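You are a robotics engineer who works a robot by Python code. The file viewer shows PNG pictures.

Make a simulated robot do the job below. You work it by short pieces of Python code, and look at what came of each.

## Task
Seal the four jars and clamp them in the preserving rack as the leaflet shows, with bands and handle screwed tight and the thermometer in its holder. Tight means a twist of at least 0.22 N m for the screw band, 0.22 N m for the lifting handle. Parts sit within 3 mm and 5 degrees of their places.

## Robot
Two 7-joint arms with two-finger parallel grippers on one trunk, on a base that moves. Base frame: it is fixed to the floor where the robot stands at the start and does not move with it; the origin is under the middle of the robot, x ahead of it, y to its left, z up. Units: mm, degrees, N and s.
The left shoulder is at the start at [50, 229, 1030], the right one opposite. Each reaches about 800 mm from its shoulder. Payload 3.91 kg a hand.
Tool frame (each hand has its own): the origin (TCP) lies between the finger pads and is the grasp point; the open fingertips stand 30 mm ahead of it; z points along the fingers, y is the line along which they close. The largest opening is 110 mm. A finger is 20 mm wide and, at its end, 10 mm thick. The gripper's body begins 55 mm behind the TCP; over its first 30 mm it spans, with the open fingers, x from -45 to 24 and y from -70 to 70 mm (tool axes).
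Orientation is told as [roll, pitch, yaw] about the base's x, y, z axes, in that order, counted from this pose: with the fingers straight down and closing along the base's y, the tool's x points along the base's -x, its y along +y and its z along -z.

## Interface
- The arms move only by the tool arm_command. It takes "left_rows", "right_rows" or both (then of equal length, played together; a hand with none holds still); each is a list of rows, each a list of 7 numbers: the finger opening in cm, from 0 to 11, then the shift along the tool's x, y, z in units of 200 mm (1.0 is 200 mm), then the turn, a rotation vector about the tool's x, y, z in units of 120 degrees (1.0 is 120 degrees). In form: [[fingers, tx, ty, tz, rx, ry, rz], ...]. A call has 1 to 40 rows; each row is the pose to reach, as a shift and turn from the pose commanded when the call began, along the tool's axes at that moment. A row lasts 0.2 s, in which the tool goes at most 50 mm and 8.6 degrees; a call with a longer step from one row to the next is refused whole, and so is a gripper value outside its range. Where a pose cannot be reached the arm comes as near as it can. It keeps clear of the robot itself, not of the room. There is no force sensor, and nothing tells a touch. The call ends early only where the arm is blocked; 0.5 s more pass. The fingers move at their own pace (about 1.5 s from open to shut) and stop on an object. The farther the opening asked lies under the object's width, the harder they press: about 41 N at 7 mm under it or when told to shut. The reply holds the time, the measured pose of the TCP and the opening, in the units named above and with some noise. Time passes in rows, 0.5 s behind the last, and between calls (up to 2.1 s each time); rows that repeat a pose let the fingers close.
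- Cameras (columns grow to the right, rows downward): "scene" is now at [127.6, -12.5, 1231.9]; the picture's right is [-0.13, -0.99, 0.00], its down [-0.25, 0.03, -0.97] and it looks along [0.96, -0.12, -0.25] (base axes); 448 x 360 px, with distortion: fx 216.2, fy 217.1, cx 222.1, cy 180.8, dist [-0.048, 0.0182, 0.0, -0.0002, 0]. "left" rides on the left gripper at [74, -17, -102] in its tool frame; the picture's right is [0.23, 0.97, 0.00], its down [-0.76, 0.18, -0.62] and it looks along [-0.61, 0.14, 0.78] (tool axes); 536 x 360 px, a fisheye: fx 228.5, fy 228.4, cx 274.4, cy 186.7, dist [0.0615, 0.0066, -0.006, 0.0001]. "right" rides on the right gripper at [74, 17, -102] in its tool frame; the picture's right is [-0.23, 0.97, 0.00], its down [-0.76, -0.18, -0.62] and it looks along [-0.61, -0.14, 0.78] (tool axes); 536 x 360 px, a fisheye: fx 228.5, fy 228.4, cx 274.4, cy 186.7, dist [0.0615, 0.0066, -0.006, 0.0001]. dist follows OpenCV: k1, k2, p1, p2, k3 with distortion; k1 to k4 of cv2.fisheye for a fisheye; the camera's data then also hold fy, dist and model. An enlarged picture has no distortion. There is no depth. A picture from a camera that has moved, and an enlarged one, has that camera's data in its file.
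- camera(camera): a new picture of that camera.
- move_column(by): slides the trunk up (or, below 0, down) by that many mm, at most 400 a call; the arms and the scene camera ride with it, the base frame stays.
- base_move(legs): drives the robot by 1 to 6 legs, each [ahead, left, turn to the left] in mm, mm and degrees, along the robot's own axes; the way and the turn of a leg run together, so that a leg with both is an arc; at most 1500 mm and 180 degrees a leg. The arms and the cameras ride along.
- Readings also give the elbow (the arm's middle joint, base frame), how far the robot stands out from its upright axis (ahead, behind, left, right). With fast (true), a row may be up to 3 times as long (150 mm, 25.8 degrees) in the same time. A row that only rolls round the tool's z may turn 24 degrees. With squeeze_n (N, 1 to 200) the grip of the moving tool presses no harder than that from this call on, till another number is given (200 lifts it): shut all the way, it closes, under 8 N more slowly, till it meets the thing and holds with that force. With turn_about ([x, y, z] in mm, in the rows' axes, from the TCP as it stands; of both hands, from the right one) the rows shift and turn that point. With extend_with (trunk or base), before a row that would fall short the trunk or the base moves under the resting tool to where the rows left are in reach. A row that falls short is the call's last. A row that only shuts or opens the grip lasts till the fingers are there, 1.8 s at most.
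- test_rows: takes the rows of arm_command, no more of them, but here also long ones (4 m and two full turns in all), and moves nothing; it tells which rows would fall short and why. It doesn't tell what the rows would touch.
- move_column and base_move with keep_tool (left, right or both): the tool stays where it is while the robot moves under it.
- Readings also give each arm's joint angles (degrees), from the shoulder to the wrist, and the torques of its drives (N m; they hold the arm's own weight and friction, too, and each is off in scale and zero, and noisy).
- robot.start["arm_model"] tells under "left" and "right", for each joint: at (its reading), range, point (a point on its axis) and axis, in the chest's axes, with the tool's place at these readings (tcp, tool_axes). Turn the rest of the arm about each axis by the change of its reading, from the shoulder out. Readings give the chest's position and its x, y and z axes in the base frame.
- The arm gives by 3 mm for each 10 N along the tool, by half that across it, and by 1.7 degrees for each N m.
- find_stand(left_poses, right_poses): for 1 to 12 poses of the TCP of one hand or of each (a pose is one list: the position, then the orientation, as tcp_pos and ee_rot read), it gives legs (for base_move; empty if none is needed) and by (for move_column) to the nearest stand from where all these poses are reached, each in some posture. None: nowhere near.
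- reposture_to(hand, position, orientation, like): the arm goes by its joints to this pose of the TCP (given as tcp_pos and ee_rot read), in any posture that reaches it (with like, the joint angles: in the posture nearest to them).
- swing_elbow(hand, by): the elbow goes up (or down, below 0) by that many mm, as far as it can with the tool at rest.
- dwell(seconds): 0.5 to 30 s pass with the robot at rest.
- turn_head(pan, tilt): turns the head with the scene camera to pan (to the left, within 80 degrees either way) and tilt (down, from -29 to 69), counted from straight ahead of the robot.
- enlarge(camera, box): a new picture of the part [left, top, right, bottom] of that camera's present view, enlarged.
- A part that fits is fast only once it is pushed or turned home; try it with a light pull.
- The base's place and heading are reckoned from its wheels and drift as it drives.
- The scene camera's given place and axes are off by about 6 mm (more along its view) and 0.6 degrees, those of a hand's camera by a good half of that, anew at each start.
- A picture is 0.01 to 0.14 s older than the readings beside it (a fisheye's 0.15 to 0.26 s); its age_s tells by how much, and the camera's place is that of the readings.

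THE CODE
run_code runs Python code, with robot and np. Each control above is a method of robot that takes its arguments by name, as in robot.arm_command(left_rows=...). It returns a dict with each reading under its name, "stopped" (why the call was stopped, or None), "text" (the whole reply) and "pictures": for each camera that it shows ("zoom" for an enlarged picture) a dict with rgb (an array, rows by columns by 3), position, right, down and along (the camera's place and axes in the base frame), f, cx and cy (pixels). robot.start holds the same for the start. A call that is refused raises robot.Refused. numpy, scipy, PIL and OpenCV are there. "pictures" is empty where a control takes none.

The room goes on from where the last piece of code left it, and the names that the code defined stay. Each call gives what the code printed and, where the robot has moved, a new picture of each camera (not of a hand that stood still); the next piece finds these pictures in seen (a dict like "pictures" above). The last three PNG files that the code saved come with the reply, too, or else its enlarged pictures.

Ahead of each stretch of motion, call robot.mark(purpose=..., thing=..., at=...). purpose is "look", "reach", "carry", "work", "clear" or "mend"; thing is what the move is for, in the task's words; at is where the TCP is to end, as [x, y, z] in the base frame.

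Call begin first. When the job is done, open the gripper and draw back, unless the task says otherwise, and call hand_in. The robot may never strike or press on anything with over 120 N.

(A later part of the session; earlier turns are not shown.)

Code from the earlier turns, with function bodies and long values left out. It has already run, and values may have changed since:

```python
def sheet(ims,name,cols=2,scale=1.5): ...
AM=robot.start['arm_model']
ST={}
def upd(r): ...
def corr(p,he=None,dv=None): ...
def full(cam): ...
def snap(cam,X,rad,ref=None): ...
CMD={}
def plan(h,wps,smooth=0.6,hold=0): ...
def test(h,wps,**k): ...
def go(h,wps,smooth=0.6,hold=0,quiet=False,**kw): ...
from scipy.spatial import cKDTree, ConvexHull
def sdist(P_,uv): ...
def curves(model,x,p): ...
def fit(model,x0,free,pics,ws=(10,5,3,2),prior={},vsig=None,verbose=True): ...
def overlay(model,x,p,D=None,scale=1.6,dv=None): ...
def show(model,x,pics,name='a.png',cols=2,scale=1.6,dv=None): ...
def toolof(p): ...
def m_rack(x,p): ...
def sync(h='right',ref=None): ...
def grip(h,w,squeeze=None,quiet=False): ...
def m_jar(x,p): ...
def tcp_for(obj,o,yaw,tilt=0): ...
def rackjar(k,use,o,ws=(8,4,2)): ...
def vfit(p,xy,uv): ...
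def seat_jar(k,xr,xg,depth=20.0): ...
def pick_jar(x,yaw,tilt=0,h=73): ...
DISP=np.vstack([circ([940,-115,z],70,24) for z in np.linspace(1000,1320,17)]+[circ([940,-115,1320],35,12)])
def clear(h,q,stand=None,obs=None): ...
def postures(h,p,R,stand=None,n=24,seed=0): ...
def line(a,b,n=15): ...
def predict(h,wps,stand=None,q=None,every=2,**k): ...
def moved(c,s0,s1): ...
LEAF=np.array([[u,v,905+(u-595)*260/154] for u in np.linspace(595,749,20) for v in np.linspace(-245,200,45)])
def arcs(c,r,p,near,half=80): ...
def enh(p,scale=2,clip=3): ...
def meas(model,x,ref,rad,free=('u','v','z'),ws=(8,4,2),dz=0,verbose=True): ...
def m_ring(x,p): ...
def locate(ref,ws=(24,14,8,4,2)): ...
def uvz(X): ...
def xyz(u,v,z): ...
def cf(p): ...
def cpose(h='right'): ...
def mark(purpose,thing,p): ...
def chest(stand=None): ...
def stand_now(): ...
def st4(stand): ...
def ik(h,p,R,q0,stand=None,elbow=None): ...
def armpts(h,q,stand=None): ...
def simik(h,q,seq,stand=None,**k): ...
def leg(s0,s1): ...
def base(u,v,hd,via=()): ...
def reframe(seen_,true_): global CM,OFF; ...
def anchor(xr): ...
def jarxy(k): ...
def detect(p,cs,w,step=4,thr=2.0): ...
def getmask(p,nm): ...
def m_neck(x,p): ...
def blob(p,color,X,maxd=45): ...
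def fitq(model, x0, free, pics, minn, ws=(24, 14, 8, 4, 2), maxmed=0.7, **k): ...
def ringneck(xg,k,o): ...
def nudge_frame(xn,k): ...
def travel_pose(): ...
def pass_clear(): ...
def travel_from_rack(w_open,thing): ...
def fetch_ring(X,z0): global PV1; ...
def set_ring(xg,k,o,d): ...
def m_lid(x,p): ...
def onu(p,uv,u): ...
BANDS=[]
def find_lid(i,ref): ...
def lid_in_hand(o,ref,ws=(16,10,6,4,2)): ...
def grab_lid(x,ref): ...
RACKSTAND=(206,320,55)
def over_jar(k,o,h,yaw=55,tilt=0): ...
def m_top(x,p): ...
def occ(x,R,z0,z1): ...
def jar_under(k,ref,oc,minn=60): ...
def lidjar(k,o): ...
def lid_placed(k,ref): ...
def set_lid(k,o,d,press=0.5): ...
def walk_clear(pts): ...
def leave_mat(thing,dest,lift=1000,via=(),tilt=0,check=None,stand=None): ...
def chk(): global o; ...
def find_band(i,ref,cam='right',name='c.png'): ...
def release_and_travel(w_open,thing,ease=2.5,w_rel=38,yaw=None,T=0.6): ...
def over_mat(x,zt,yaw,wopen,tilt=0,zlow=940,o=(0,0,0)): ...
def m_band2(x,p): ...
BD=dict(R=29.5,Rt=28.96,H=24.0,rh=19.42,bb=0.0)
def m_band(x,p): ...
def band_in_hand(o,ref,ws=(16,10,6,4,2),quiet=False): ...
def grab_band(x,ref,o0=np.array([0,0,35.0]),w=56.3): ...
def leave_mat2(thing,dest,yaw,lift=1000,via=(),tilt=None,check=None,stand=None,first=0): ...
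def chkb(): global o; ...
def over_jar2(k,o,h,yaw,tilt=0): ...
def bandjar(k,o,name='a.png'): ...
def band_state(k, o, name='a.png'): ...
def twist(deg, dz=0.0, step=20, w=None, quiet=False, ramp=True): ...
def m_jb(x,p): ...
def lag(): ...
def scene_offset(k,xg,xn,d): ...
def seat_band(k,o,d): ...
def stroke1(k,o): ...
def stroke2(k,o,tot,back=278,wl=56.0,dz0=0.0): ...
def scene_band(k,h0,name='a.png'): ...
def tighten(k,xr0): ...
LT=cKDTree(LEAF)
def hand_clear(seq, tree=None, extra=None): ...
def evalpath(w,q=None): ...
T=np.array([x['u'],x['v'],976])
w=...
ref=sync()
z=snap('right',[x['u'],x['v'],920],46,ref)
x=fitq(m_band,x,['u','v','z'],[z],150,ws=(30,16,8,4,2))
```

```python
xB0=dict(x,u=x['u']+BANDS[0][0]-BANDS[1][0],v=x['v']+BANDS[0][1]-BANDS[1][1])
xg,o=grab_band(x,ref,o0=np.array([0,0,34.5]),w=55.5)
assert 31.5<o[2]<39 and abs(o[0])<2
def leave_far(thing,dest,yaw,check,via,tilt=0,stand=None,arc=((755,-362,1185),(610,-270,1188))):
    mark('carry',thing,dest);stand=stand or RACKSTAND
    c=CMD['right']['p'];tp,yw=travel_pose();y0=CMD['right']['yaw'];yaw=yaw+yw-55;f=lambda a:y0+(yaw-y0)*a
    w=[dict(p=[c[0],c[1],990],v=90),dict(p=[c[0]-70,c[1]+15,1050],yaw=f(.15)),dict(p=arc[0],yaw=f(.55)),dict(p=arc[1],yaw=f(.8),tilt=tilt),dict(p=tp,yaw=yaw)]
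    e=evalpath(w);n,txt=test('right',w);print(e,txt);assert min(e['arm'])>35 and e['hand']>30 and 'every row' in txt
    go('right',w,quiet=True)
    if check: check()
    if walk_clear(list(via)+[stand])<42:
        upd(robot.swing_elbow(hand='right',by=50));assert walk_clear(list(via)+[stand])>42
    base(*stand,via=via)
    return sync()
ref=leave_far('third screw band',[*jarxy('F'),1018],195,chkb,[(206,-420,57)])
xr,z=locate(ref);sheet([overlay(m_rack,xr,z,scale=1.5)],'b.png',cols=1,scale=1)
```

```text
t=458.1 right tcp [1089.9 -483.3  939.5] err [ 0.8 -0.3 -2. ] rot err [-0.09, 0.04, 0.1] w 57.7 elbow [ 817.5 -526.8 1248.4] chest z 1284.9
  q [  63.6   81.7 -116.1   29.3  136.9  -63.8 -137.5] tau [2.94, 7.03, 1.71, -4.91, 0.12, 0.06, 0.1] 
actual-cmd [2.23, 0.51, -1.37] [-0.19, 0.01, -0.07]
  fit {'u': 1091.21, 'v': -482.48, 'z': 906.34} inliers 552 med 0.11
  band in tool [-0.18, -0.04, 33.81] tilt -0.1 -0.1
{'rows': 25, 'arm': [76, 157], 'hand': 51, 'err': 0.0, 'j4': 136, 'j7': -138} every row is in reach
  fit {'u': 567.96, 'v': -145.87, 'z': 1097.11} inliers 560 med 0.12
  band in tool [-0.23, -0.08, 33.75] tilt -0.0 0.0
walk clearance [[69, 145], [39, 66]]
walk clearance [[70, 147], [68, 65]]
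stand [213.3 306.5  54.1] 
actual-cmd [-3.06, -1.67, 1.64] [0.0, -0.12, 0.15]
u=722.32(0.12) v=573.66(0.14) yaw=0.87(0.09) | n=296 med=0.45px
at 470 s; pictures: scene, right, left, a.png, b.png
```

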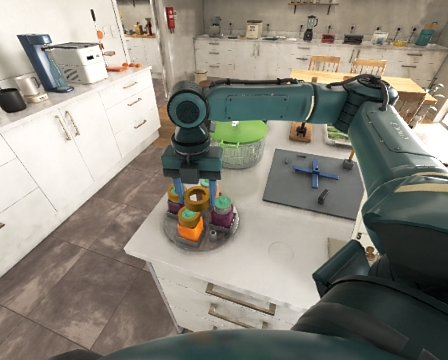

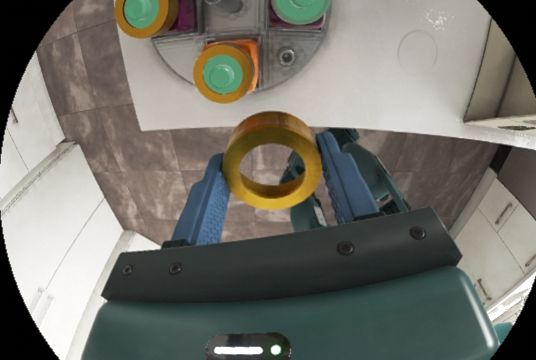

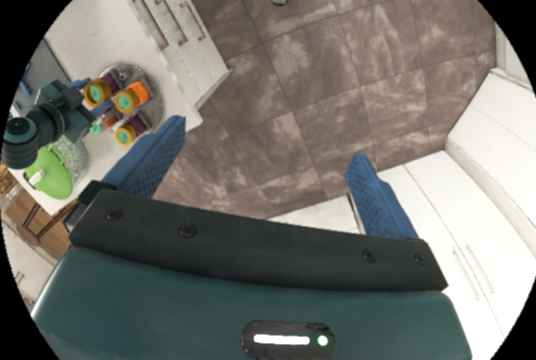

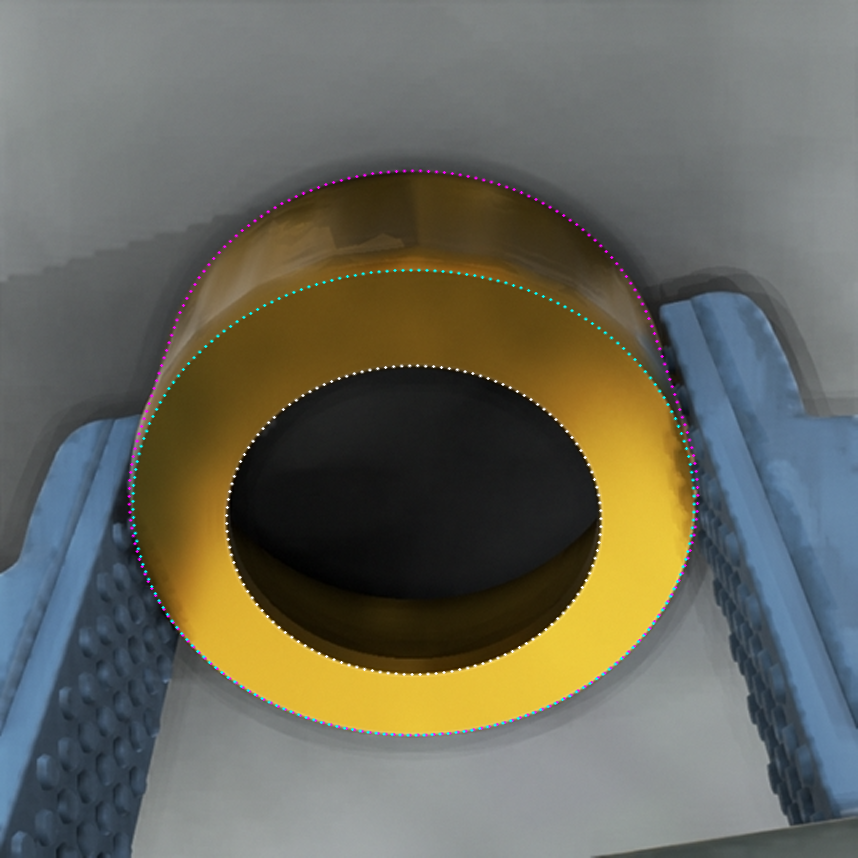

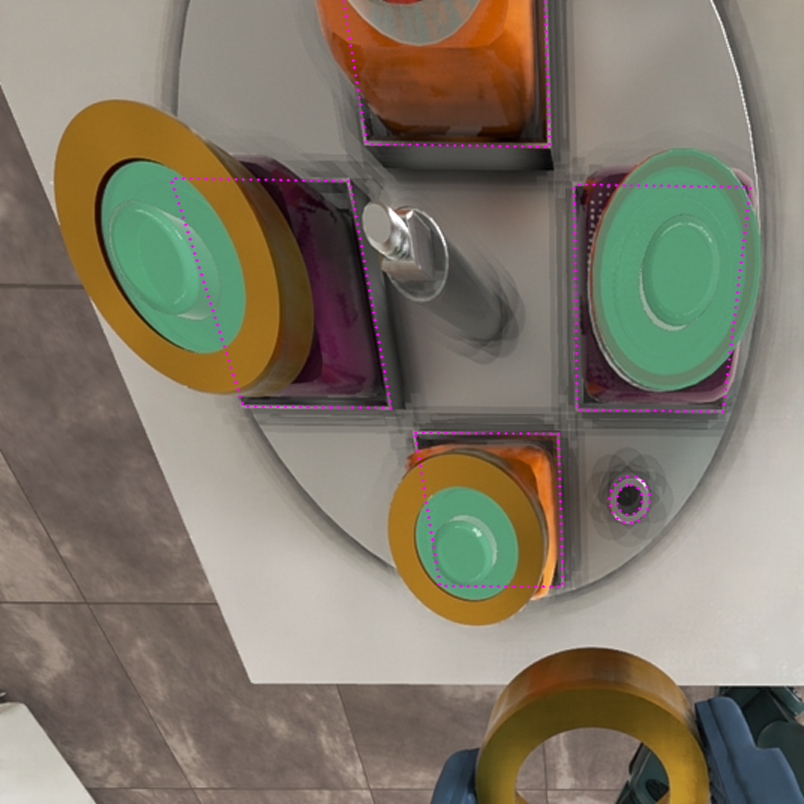

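```python
anchor(xr)
over_jar2('F',o,17,238)
xg,xn,o,d=bandjar('F',o)
ds,e,n=scene_offset('F',xg,xn,d)
```

```text
reframed by [5.88, 1.34, -0.32] stand [217.7 310.6  53.7]
rows 12 min clearance [ 81 289] at row [10  1] max err 0.0 end q [  86.4   44.4  -93.5   71.1   89.5  -83.5 -157.4] end clear [ 81 325]
every row is in reach
t=472.7 right tcp [ 801.   577.  1047.5] err [-1.6  0.8  2. ] rot err [0.14, 0.03, -0.18] w 57.7 elbow [ 737.6  286.5 1266.9] chest z 1285.8
  q [  85.6   44.6  -91.5   71.7   88.4  -84.6 -156.9] tau [13.97, 0.45, 5.91, -1.12, 0.11, 0.05, 0.16] 
actual-cmd [0.48, 0.24, 2.46] [0.04, -0.01, -0.12]
  fit {'u': 802.93, 'v': 576.25, 'z': 1014.25} inliers 528 med 0.19
  band in tool [-0.23, -0.04, 33.72] tilt 0.1 0.1
  fit {'u': 728.68, 'v': 577.11, 'z': 930.12, 'yaw': 0.58} inliers 266 med 0.18
  fit {'u': 801.45, 'v': 578.1, 'yaw': 0.75} inliers 125 med 0.15
u=801.45(0.07) v=578.09(0.07) z=908.42(0.22) yaw=0.72(0.44) | n=128 med=0.14px
  jar - pocket [-1.15, 0.23]
band - seat [1.48, -1.84, 19.37]
  fit {'u': 805.84, 'v': 576.78} inliers 207 med 0.55
  fit {'u': 806.12, 'v': 576.52, 'yaw': 0.04, 'du': 1.05, 'dv': -1.29} inliers 266 med 0.29
scene offset [1.05, -1.29] across scene/hand -1.61 -2.28 along 0.44 0.61
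at 473 s; pictures: scene, right, a.png, b.png
```

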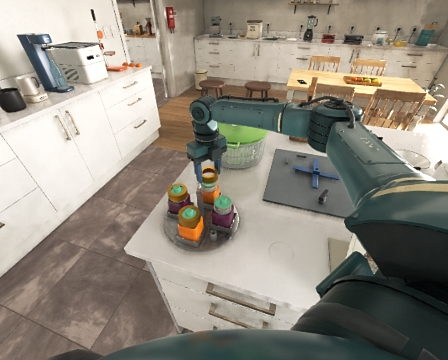

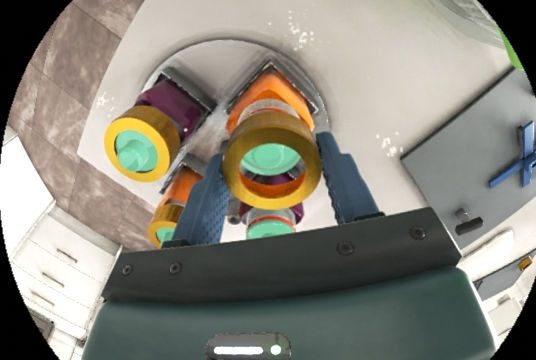

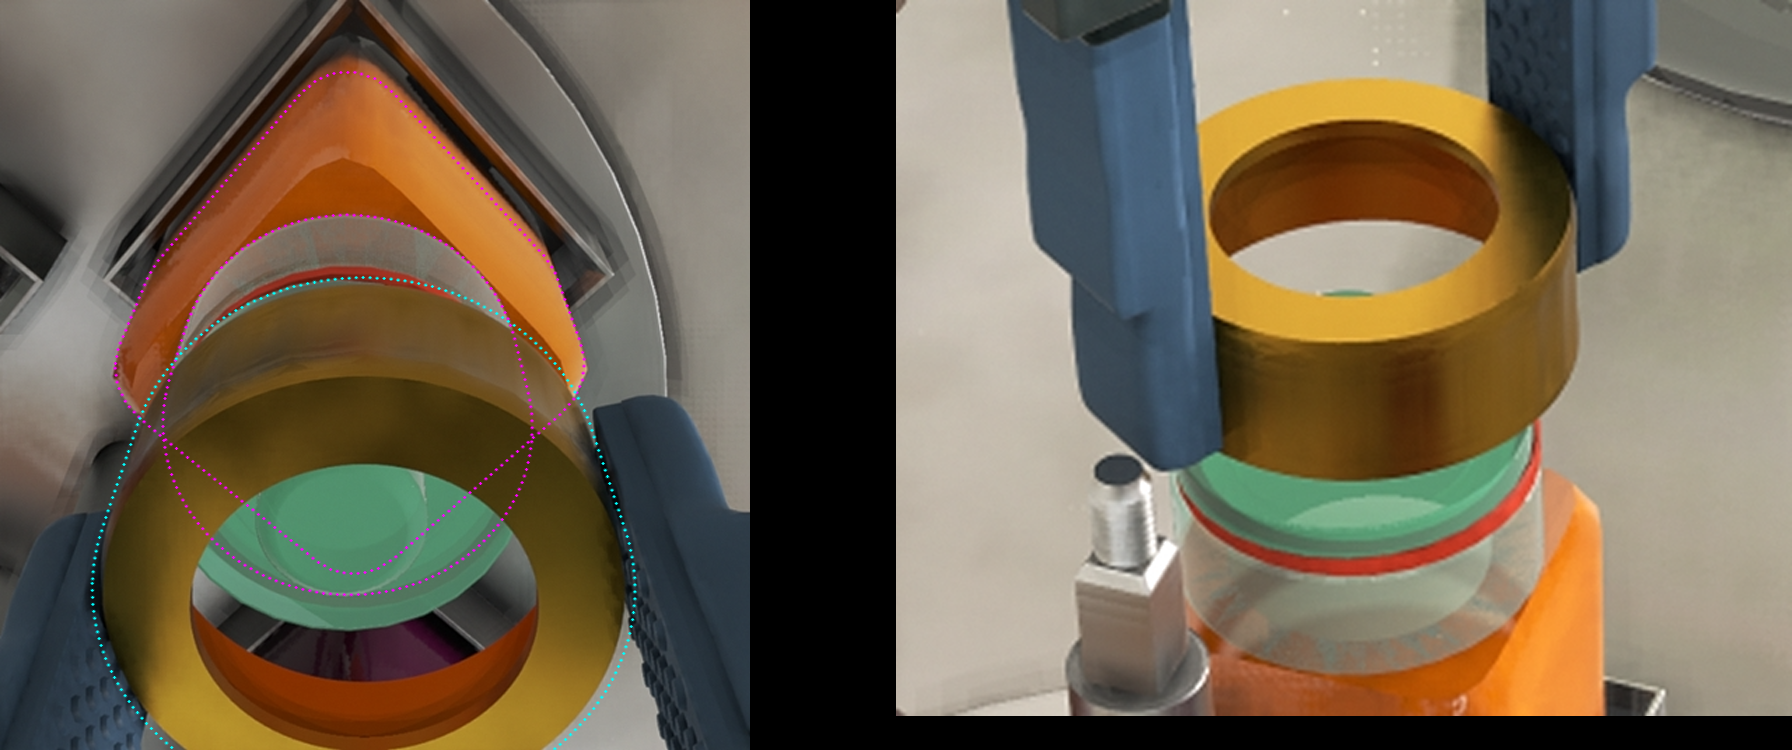

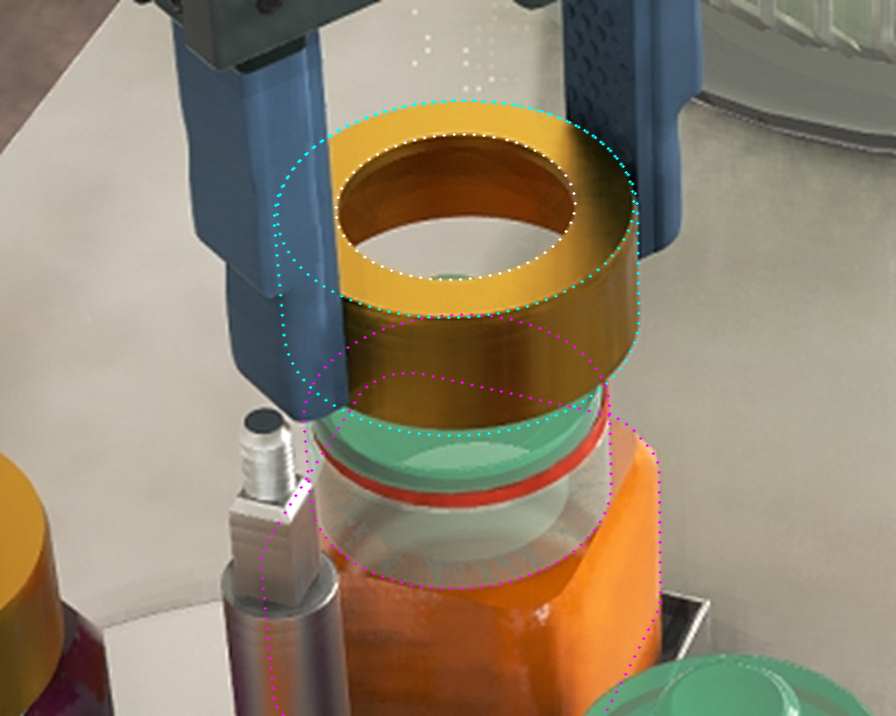

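```python
d[:2]=[1.45,-1.75]
xj,xr,o_=seat_band('F',o,d)
assert -9<xj['h']<-4 and np.linalg.norm(o_-o)<1
o=o_
mark('work','screw band on the far jar',CMD['right']['p']-[0,0,6])
tot,xj,xr,o=stroke1('F',o)
```

```text
t=474.9 right tcp [ 802.   578.9 1023. ] err [0.4 0.7 2.4] rot err [0.22, -0.14, -0.05] w 57.5 elbow [ 732.8  286.6 1259. ] chest z 1285.6
  q [  83.8   43.7  -93.3   70.4   88.2  -81.1 -157.1] tau [11.22, 0.85, 4.33, -0.97, -0.03, 0.35, 0.1] 
  fit {'u': 734.15, 'v': 576.12, 'yaw': 0.47} inliers 178 med 0.47
score 187 h -5.63 jar yaw - rack -0.45 rack [734.15, 576.12, 0.47] jar-pocket [-1.7, -0.4] clear [76, 330]
  fit {'u': 800.47, 'v': 578.59, 'z': 988.2} inliers 216 med 0.63
  band in tool [-0.48, -0.05, 34.7] tilt -1.0 -0.2
dtau1 -2.75
Traceback (most recent call last):
  File "code154", line 3, in <module>
    assert -9<xj['h']<-4 and np.linalg.norm(o_-o)<1
           ^^^^^^^^^^^^^^^^^^^^^^^^^^^^^^^^^^^^^^^^
AssertionError
at 475 s; pictures: scene, right, a.png
```

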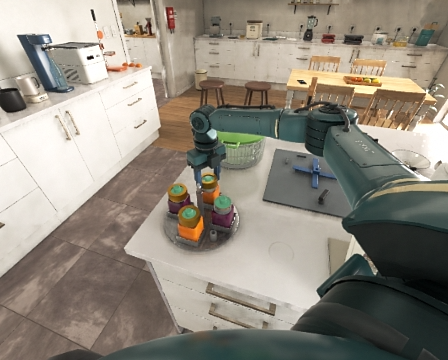

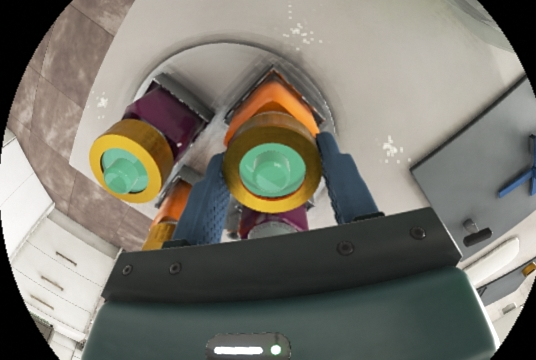

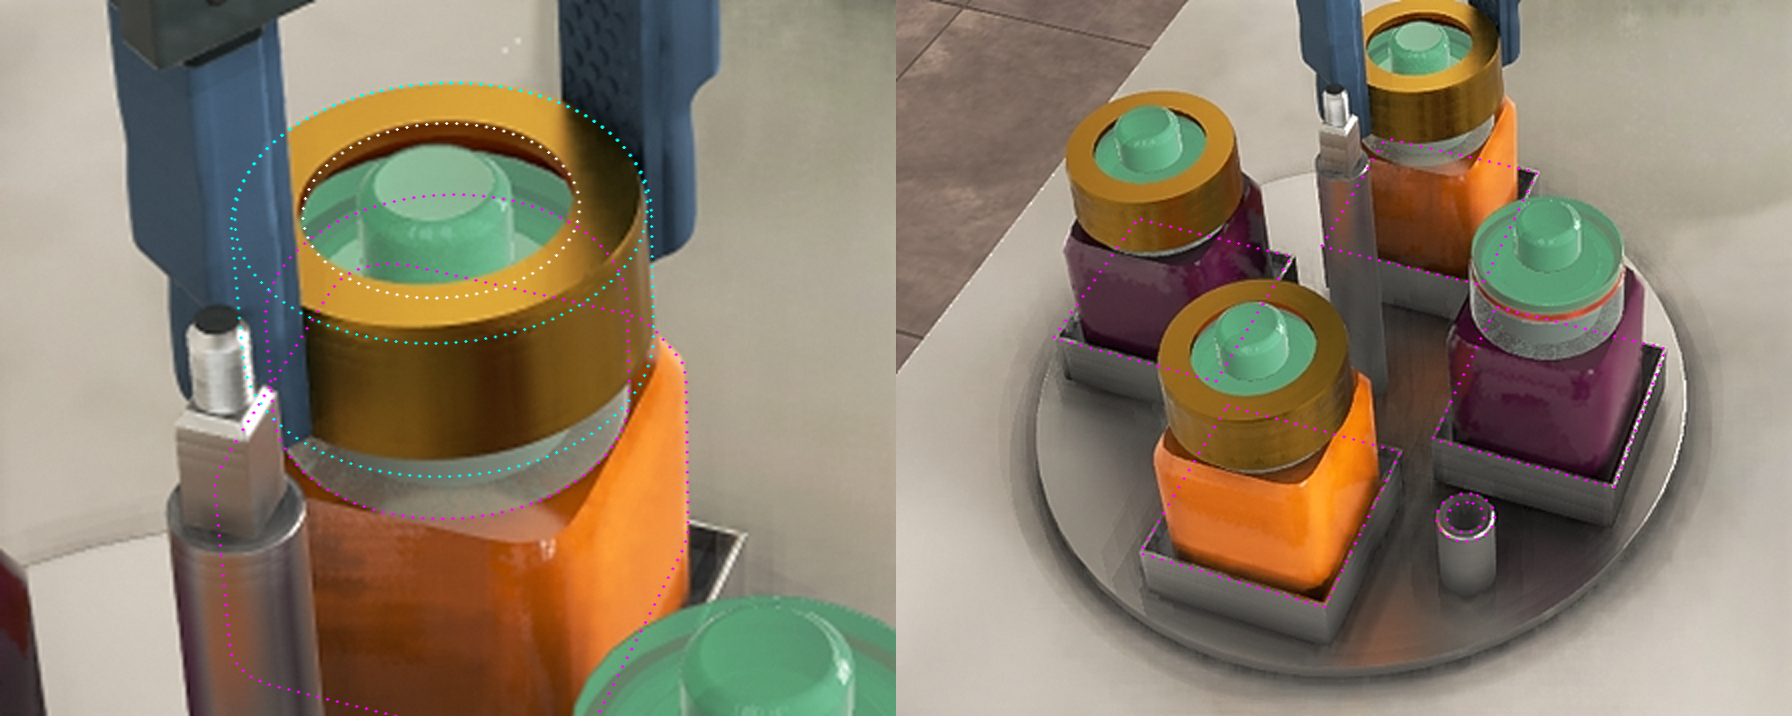

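```python
ref=full('right');p,R=toolof(ref);c=p+R@o;z=snap('right',c+[0,0,8],50,ref)
best=None
for ry in (-4,0,4):
  for rx in (-4,0,4):
    try: x2=fit(m_band,dict(BD,u=c[0],v=c[1],z=c[2]+1,rx=rx,ry=ry),['u','v','z','rx','ry'],[z],ws=(14,8,4,2),verbose=False)
    except Exception: continue
    r=np.concatenate([np.abs(sdist(P_,f['uv'])) for f,P_ in zip(curves(m_band,x2,corr(z)),fit.D[0]) if len(P_)]);n_=(r<0.6).sum()
    if best is None or n_>best[0]: best=(n_,x2)
print(best);x2=best[1];print('in tool',R.T@(np.array([x2['u'],x2['v'],x2['z']])-p),'tilt in tool',R.T@[x2['rx'],x2['ry'],0])
xn2,xr2,zj,zr=jar_under('F',ref,occ(x2,BD['R']+1,0,24),minn=20)
print('band-seat',np.round([x2['u']-xn2['u'],x2['v']-xn2['v'],x2['z']-xn2['z']-xn2['hn']],2))
rl=full('left');zl=snap('left',[c[0],c[1],c[2]],48,rl);s=snap('scene',c,44)
sheet([overlay(m_band,x2,z,scale=1),overlay(m_top,xn2,zj,scale=1),zl,s],'a.png',cols=2,scale=1.6)
```

```text
(np.int64(440), {'R': 29.5, 'Rt': 28.96, 'H': 24.0, 'rh': 19.42, 'bb': 0.0, 'u': 799.7370752875586, 'v': 577.4507283632203, 'z': 990.2482287315912, 'rx': -3.312441860931496, 'ry': 2.149897104844084})
in tool [-1.8 -0.1 32.6] tilt in tool [ 0.1 -3.9 -0. ]
  fit {'u': 727.31, 'v': 576.85, 'z': 929.52, 'yaw': 0.56} inliers 265 med 0.21
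  fit {'u': 801.49, 'v': 578.67, 'yaw': 0.86} inliers 91 med 0.37
u=801.49(0.09) v=578.67(0.08) z=907.80(0.24) yaw=0.84(0.32) | n=115 med=0.37px
  jar - pocket [0.26, 1.1]
band-seat [-1.8 -1.2 -4. ]
at 475 s; pictures: a.png
```

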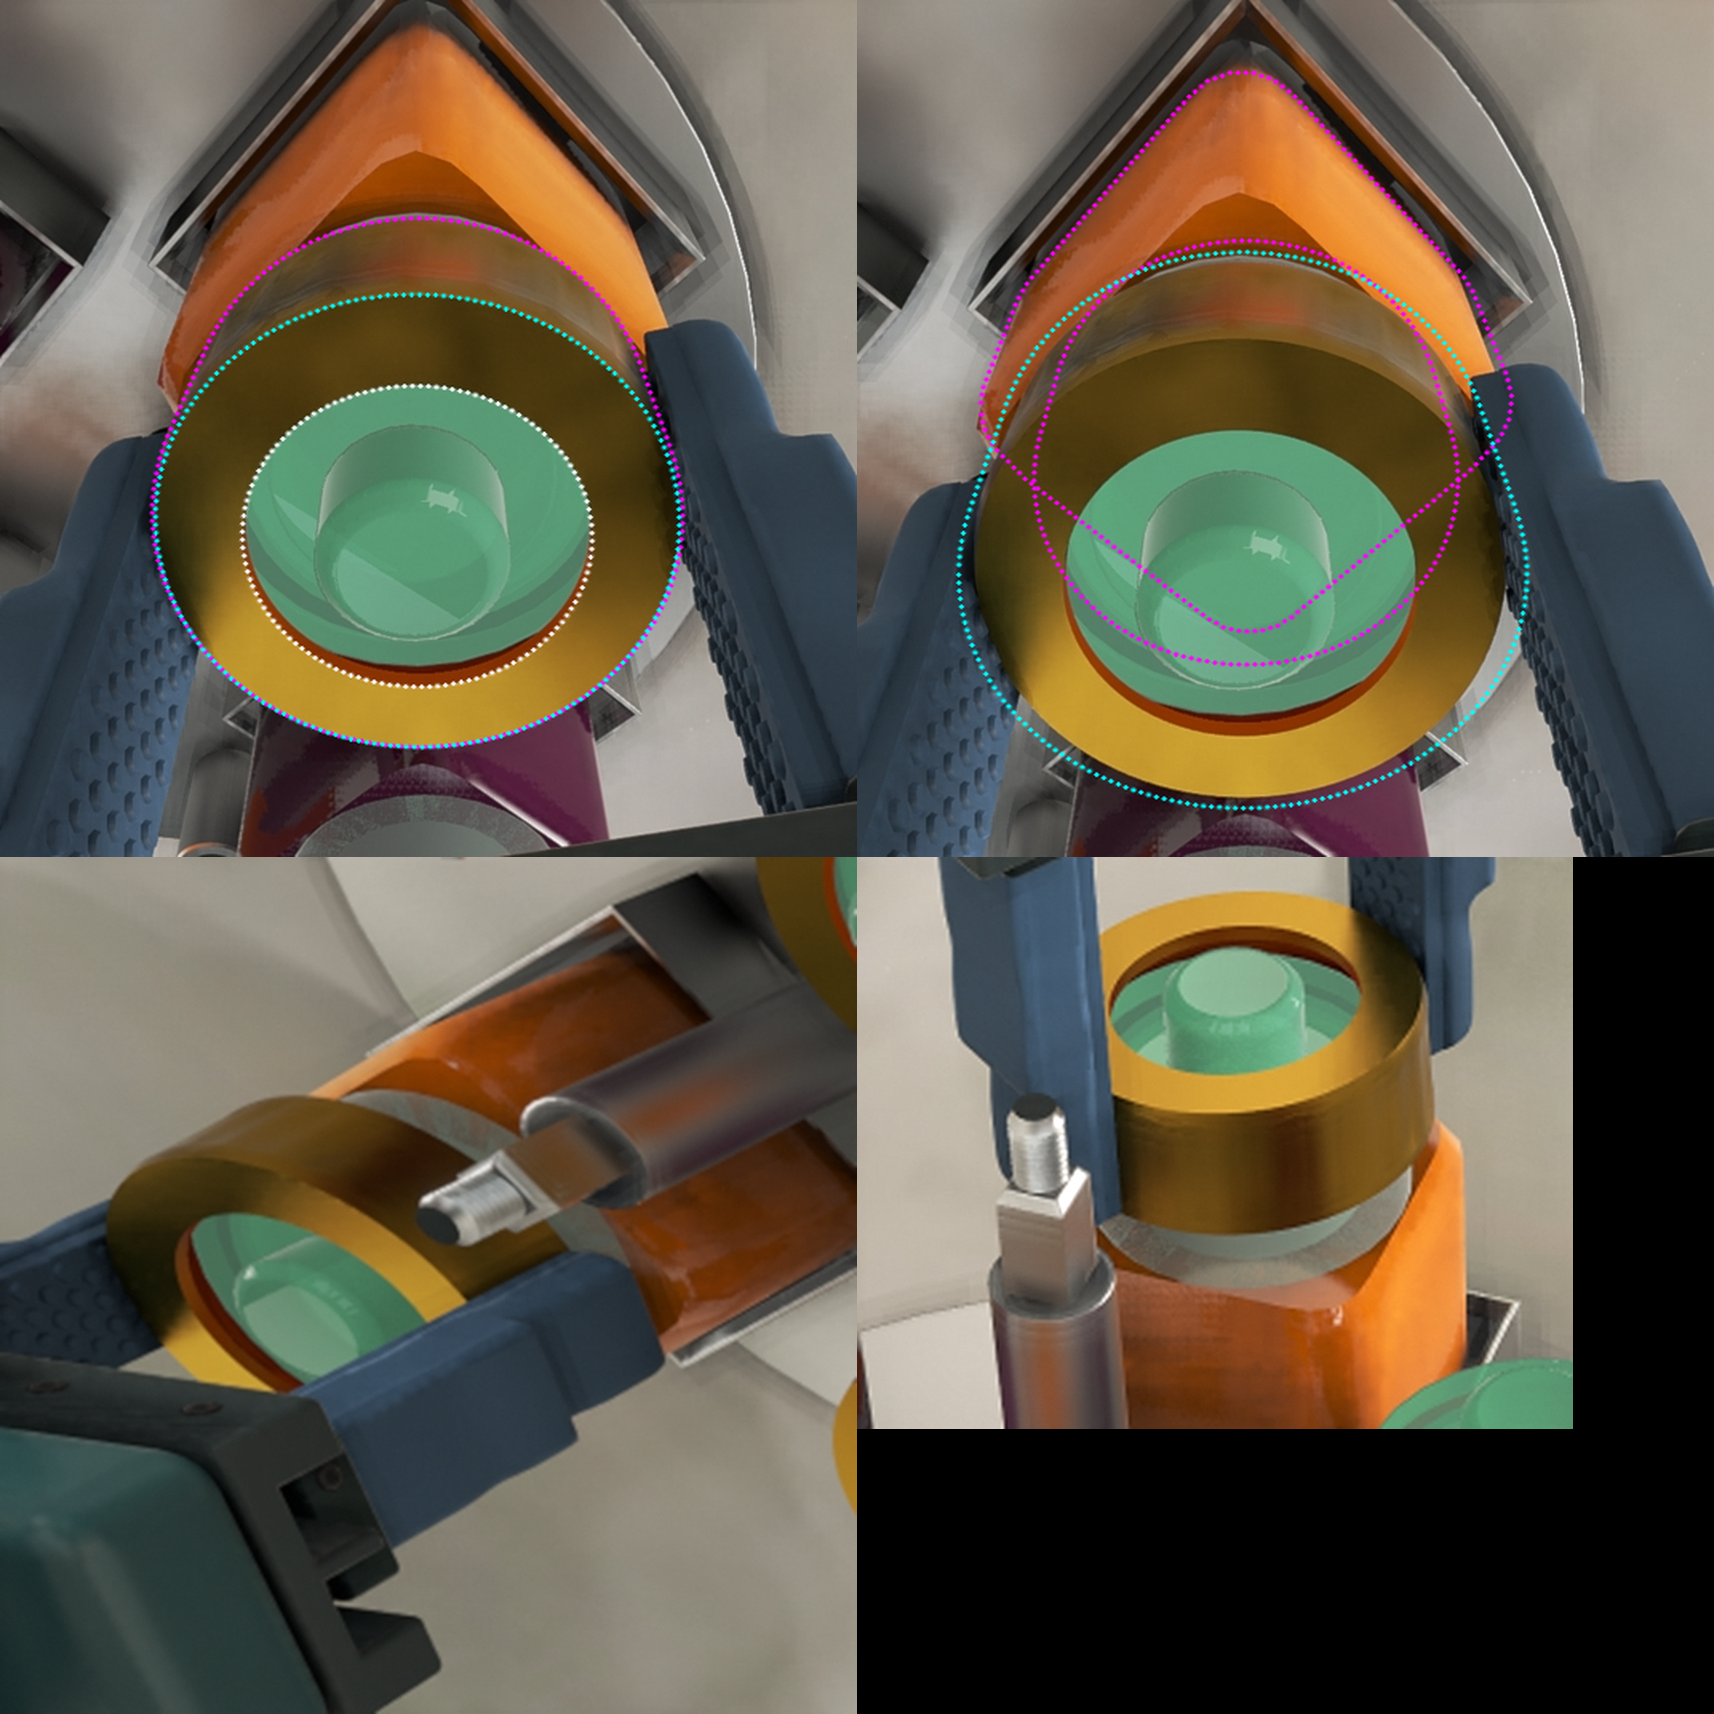

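```python
def band_tilt(o,ref=None):
    ref=ref or full('right');p,R=toolof(ref);c=p+R@o;z=snap('right',c+[0,0,8],50,ref);best=None
    for ry in (-3,0,3):
      for rx in (-3,0,3):
        try: x2=fit(m_band,dict(BD,u=c[0],v=c[1],z=c[2],rx=rx,ry=ry),['u','v','z','rx','ry'],[z],ws=(18,10,6,4,2),verbose=False)
        except Exception: continue
        r=np.concatenate([np.abs(sdist(P_,f['uv'])) for f,P_ in zip(curves(m_band,x2,corr(z)),fit.D[0]) if len(P_)]);n_=(r<0.6).sum()
        if best is None or n_>best[0]: best=(n_,x2)
    x2=best[1];o2=R.T@(np.array([x2['u'],x2['v'],x2['z']])-p)
    print('n',best[0],'band',[round(x2[a],2) for a in('u','v','z','rx','ry')],'in tool',np.round(o2,2).tolist());return x2,o2,z
mark('mend','screw band on the far jar',CMD['right']['p']+[0,0,2])
go('right',[dict(p=CMD['right']['p']+[0,0,2.0],w=66,T=0.4)],smooth=0.1)
ref=sync();x2,o2,z=band_tilt(o,ref)
xj,xr=scene_band('F',-6,name='b.png')
sheet([overlay(m_band,x2,z,scale=1)],'a.png',cols=1,scale=1.6)
```

```text
t=475.9 right tcp [ 802.   578.8 1023. ] err [0.4 0.6 0.4] rot err [0.22, -0.14, -0.05] w 66.5 elbow [ 732.8  288.1 1260.4] chest z 1285.5
  q [  83.8   43.8  -93.3   70.7   88.1  -81.1 -156.9] tau [13.4, 1.07, 5.45, -0.48, 0.12, 0.02, 0.16] 
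actual-cmd [-1.04, 0.54, 0.31] [0.2, -0.18, -0.08]
n 513 band [799.83, 577.6, 990.67, 0.18, -0.13] in tool [-1.5, -0.09, 32.22]
  fit {'u': 734.14, 'v': 576.1, 'yaw': 0.47} inliers 173 med 0.47
score 316 h -6.28 jar yaw - rack -0.59 rack [734.14, 576.1, 0.47] jar-pocket [-1.8, -0.4] clear [76, 329]
at 476 s; pictures: scene, right, b.png, a.png
```

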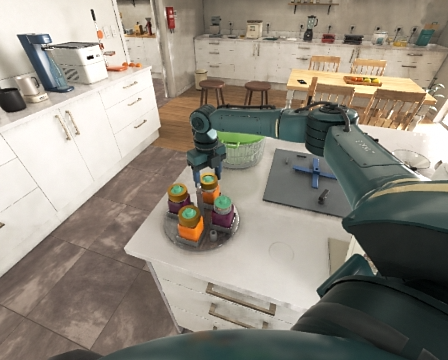

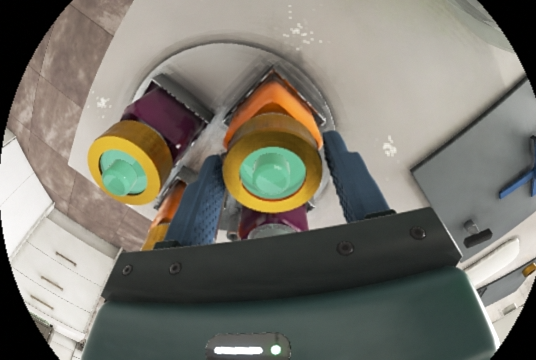

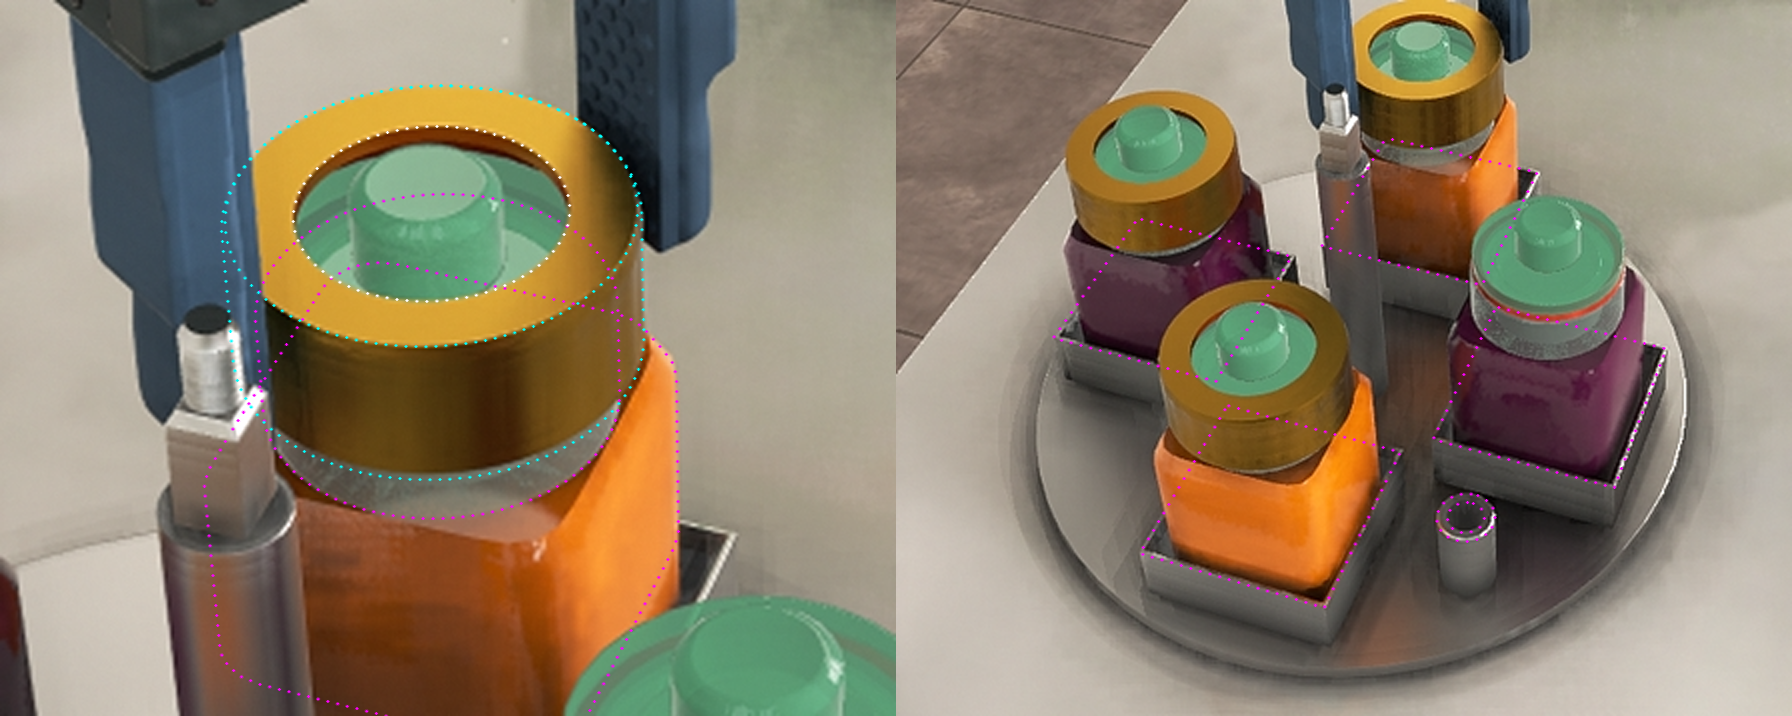

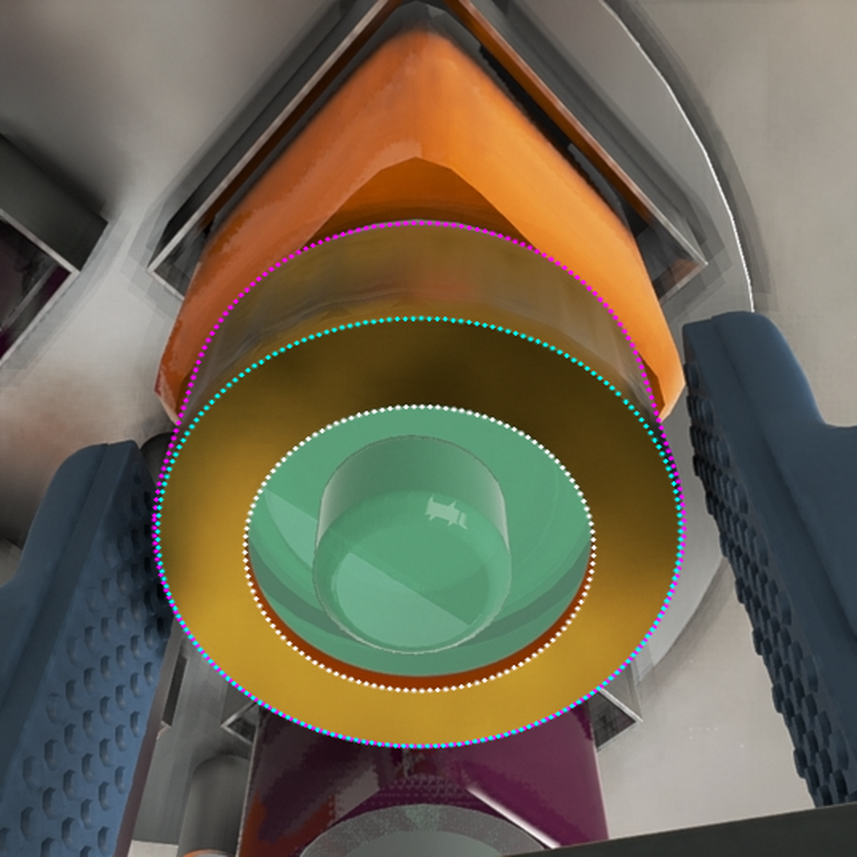

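```python
mark('work','screw band on the far jar',CMD['right']['p']-[0,0,5])
c=CMD['right'];go('right',[dict(p=c['p']+c['R']@[o2[0],o2[1],0]+[0,0,1.5],T=0.2)],smooth=0.1,quiet=True)
grip('right',55.6,quiet=True)
ref=sync();x2,o,z=band_tilt(np.array([0,0,33.5]),ref)
assert abs(o[0])<1.6 and np.hypot(x2['rx'],x2['ry'])<1.2
deg=166-ST['right_joint angles'][6];twist(deg,deg/360*4.0+2.2,step=22);tot=deg
xj,xr=scene_band('F',-10);x2,o,z=band_tilt(o)
```

```text
actual-cmd [0.41, 1.48, 1.11] [-0.12, 0.4, -0.18]
n 461 band [800.03, 579.04, 989.91, 0.2, -0.25] in tool [0.04, 0.04, 35.59]
t=480.9 right tcp [ 800.8  578.1 1020.8] err [ 0.7 -0.9  1.1] rot err [-0.01, -0.62, 0.31] w 57.4 elbow [ 731.2  287.5 1251. ] chest z 1281.9
  q [ 82.7  43.9 -91.4  71.1  86.8 -82.  166.2] tau [10.75, 0.46, 5.08, -0.12, 0.62, 0.17, 0.19] 
  fit {'u': 734.08, 'v': 576.04, 'yaw': 0.39} inliers 176 med 0.44
score 179 h -9.92 jar yaw - rack -1.32 rack [734.08, 576.04, 0.39] jar-pocket [-1.8, 0.1] clear [70, 329]
n 464 band [800.79, 578.22, 986.64, 0.17, -0.3] in tool [-0.16, -0.02, 35.03]
at 481 s; pictures: scene, right, a.png
```

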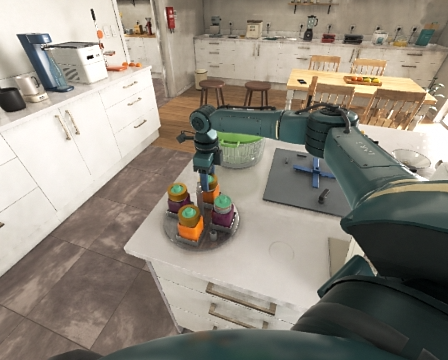

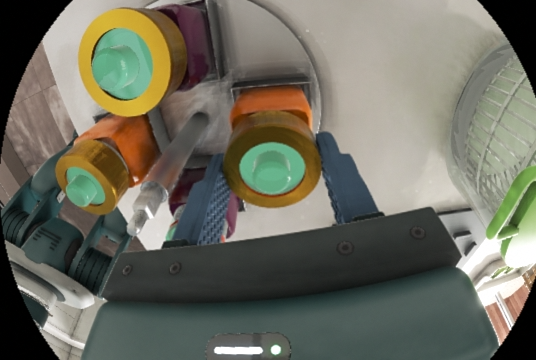

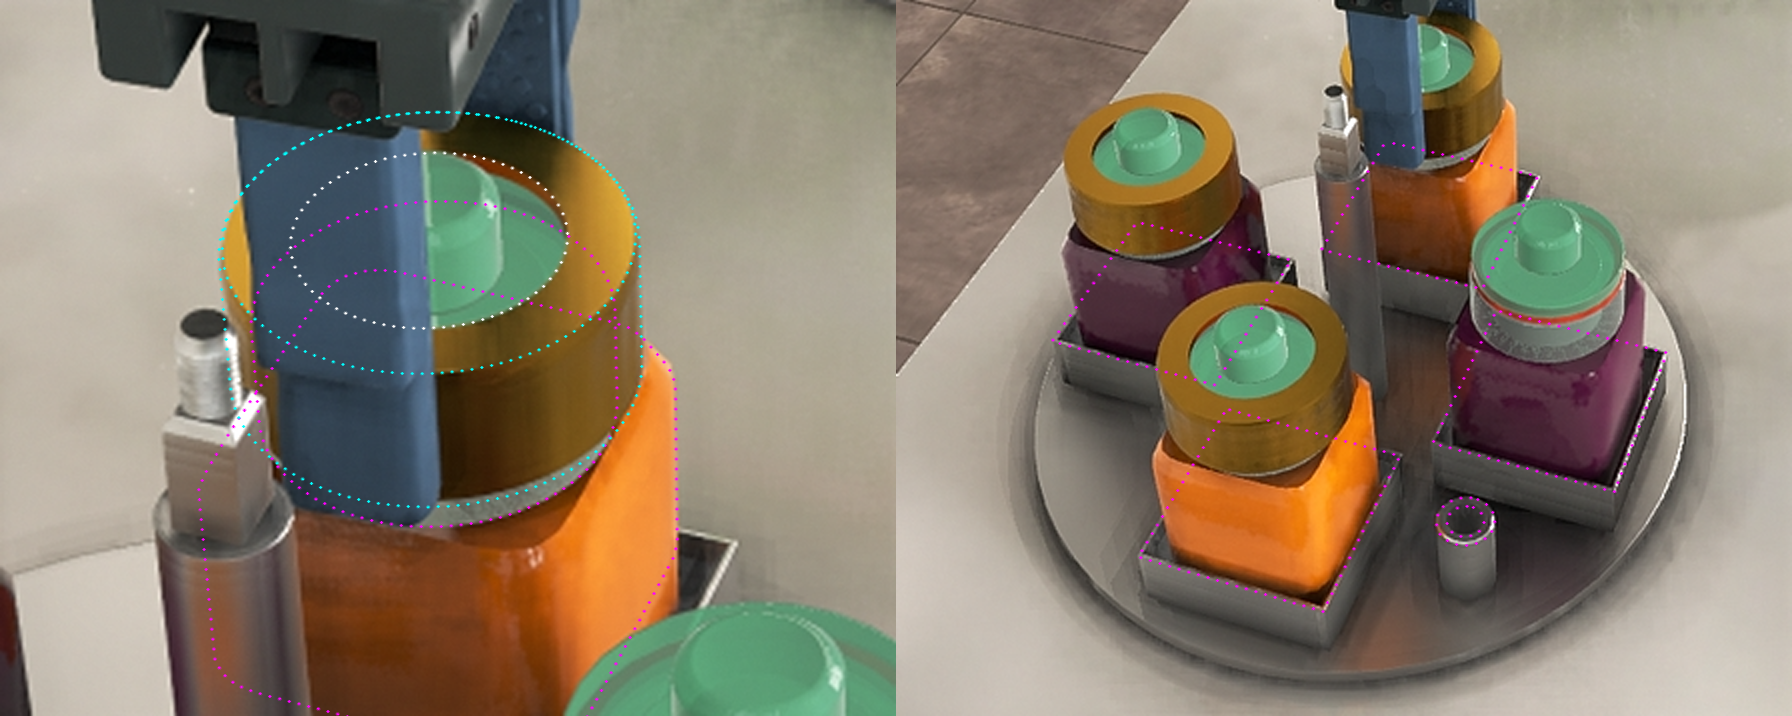

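```python
tot,xj,xr,o=stroke2('F',o,tot,wl=55.5,dz0=1.5)
assert ST['right_joint torques'][6]>0.28
def tighten(k,xr0,w=51.8):
    grip('right',w,quiet=True)
    for i in range(5):
        twist(3.5,0.0,quiet=True);t7=ST['right_joint torques'][6];lg=lag()
        print('tau7',t7,'lag',round(lg,2),'q7',ST['right_joint angles'][6],'w',ST['right_width'])
        xj,xr=scene_band(k,-13)
        if t7>0.56 or abs(xr['yaw']-xr0['yaw'])>0.8: break
    return xj,xr
xj,xr=tighten('F',xr)
x2,o,z=band_tilt(o)
```

```text
actual-cmd [0.31, -0.62, -0.57] [-0.12, -0.06, 0.32]
  fit {'u': 800.23, 'v': 578.43, 'z': 986.16} inliers 587 med 0.22
  band in tool [-0.18, -0.12, 34.48] tilt 0.1 -0.2
t=488.7 right tcp [ 798.9  578.1 1016.9] err [-1.5 -0.2 -0.5] rot err [-0.11, -0.39, -0.01] w 57.6 elbow [ 733.5  289.1 1253.1] chest z 1284.7
  q [ 82.9  43.7 -92.5  70.9  87.  -81.3 117.4] tau [11.83, 0.14, 4.99, -1.02, 0.48, 0.03, 0.1] 
564.0 tau7 0.54 lag 0.88
  fit {'u': 734.13, 'v': 576.06, 'yaw': 0.42} inliers 177 med 0.47
score 160 h -13.41 jar yaw - rack -3.82 rack [734.13, 576.06, 0.42] jar-pocket [0.8, -0.4] clear [71, 331]
  fit {'u': 801.64, 'v': 578.74, 'z': 982.16} inliers 486 med 0.25
  band in tool [-3.08, -0.11, 34.29] tilt 0.3 0.1
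tau7 0.96 lag 1.88 q7 131.0 w 57.4
  fit {'u': 734.07, 'v': 576.07, 'yaw': 0.41} inliers 172 med 0.43
score 172 h -12.5 jar yaw - rack -2.65 rack [734.07, 576.07, 0.41] jar-pocket [-0.1, -1.0] clear [70, 330]
n 402 band [802.62, 577.15, 983.89, 0.56, 0.0] in tool [-4.11, -0.02, 34.11]
at 491 s; pictures: scene, right, a.png
```

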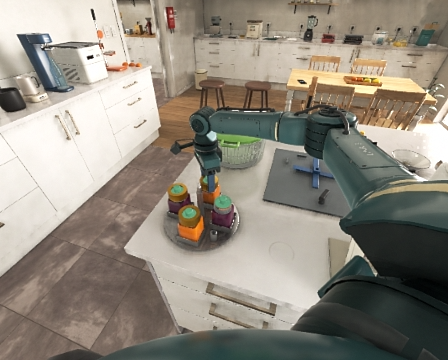

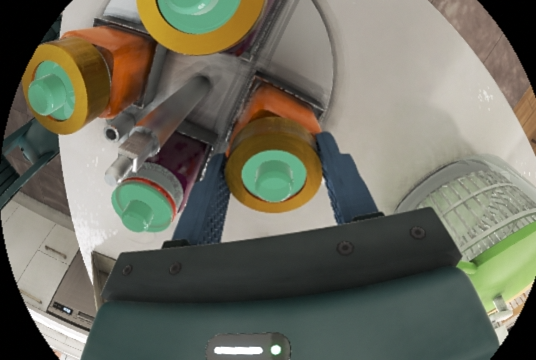

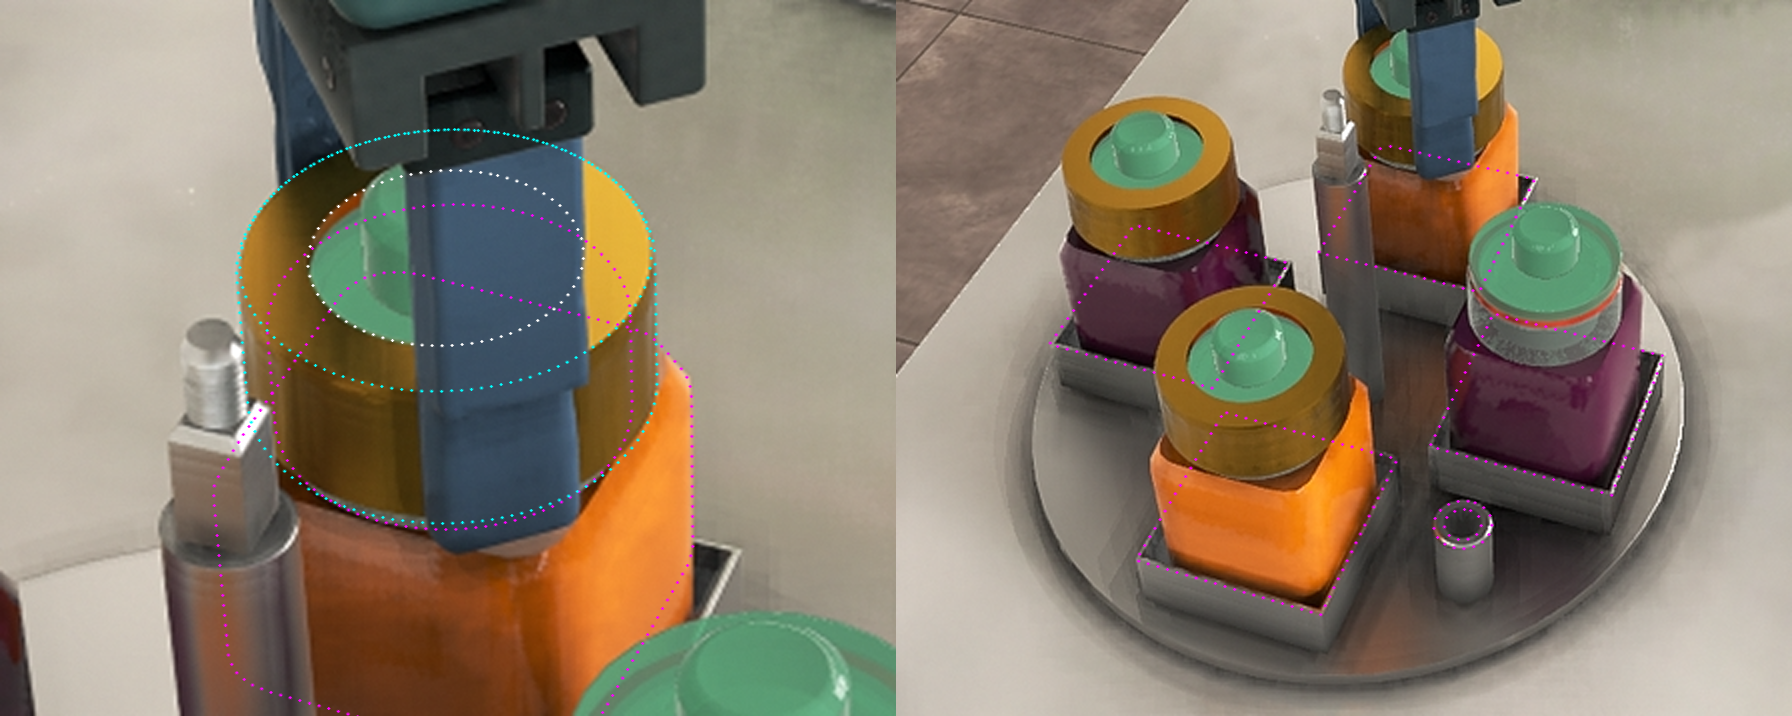

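```python
twist(-5.6,0.0,quiet=True)
print('tau',ST['right_joint torques'],'lag',round(lag(),2),'q7',ST['right_joint angles'][6])
xj,xr=scene_band('F',-12.5)
x2,o,z=band_tilt(o)
S=band_state('F',o,name='b.png')
```

```text
tau [12.05, 2.07, 3.76, -1.76, -0.31, -0.47, 0.0] lag -0.32 q7 127.6
  fit {'u': 734.05, 'v': 576.16, 'yaw': 0.45} inliers 169 med 0.47
score 160 h -12.55 jar yaw - rack 1.22 rack [734.05, 576.16, 0.45] jar-pocket [-0.6, -2.3] clear [69, 329]
n 408 band [801.04, 576.83, 984.32, 0.37, 0.06] in tool [-4.13, 0.01, 33.98]
  fit {'u': 801.14, 'v': 576.59, 'z': 984.09} inliers 470 med 0.28
  band in tool [-4.37, -0.08, 34.2] tilt 0.4 0.0
  fit {'u': 727.65, 'v': 577.54, 'z': 931.55, 'yaw': 0.67} inliers 276 med 0.2
  fit {'yaw': 1.08} inliers 40 med 0.45
band over seat -12.21 band - pocket [-0.42, -1.82] jar yaw - rack 0.41 tool yaw - cmd -0.35
at 491 s; pictures: scene, right, a.png, b.png
```

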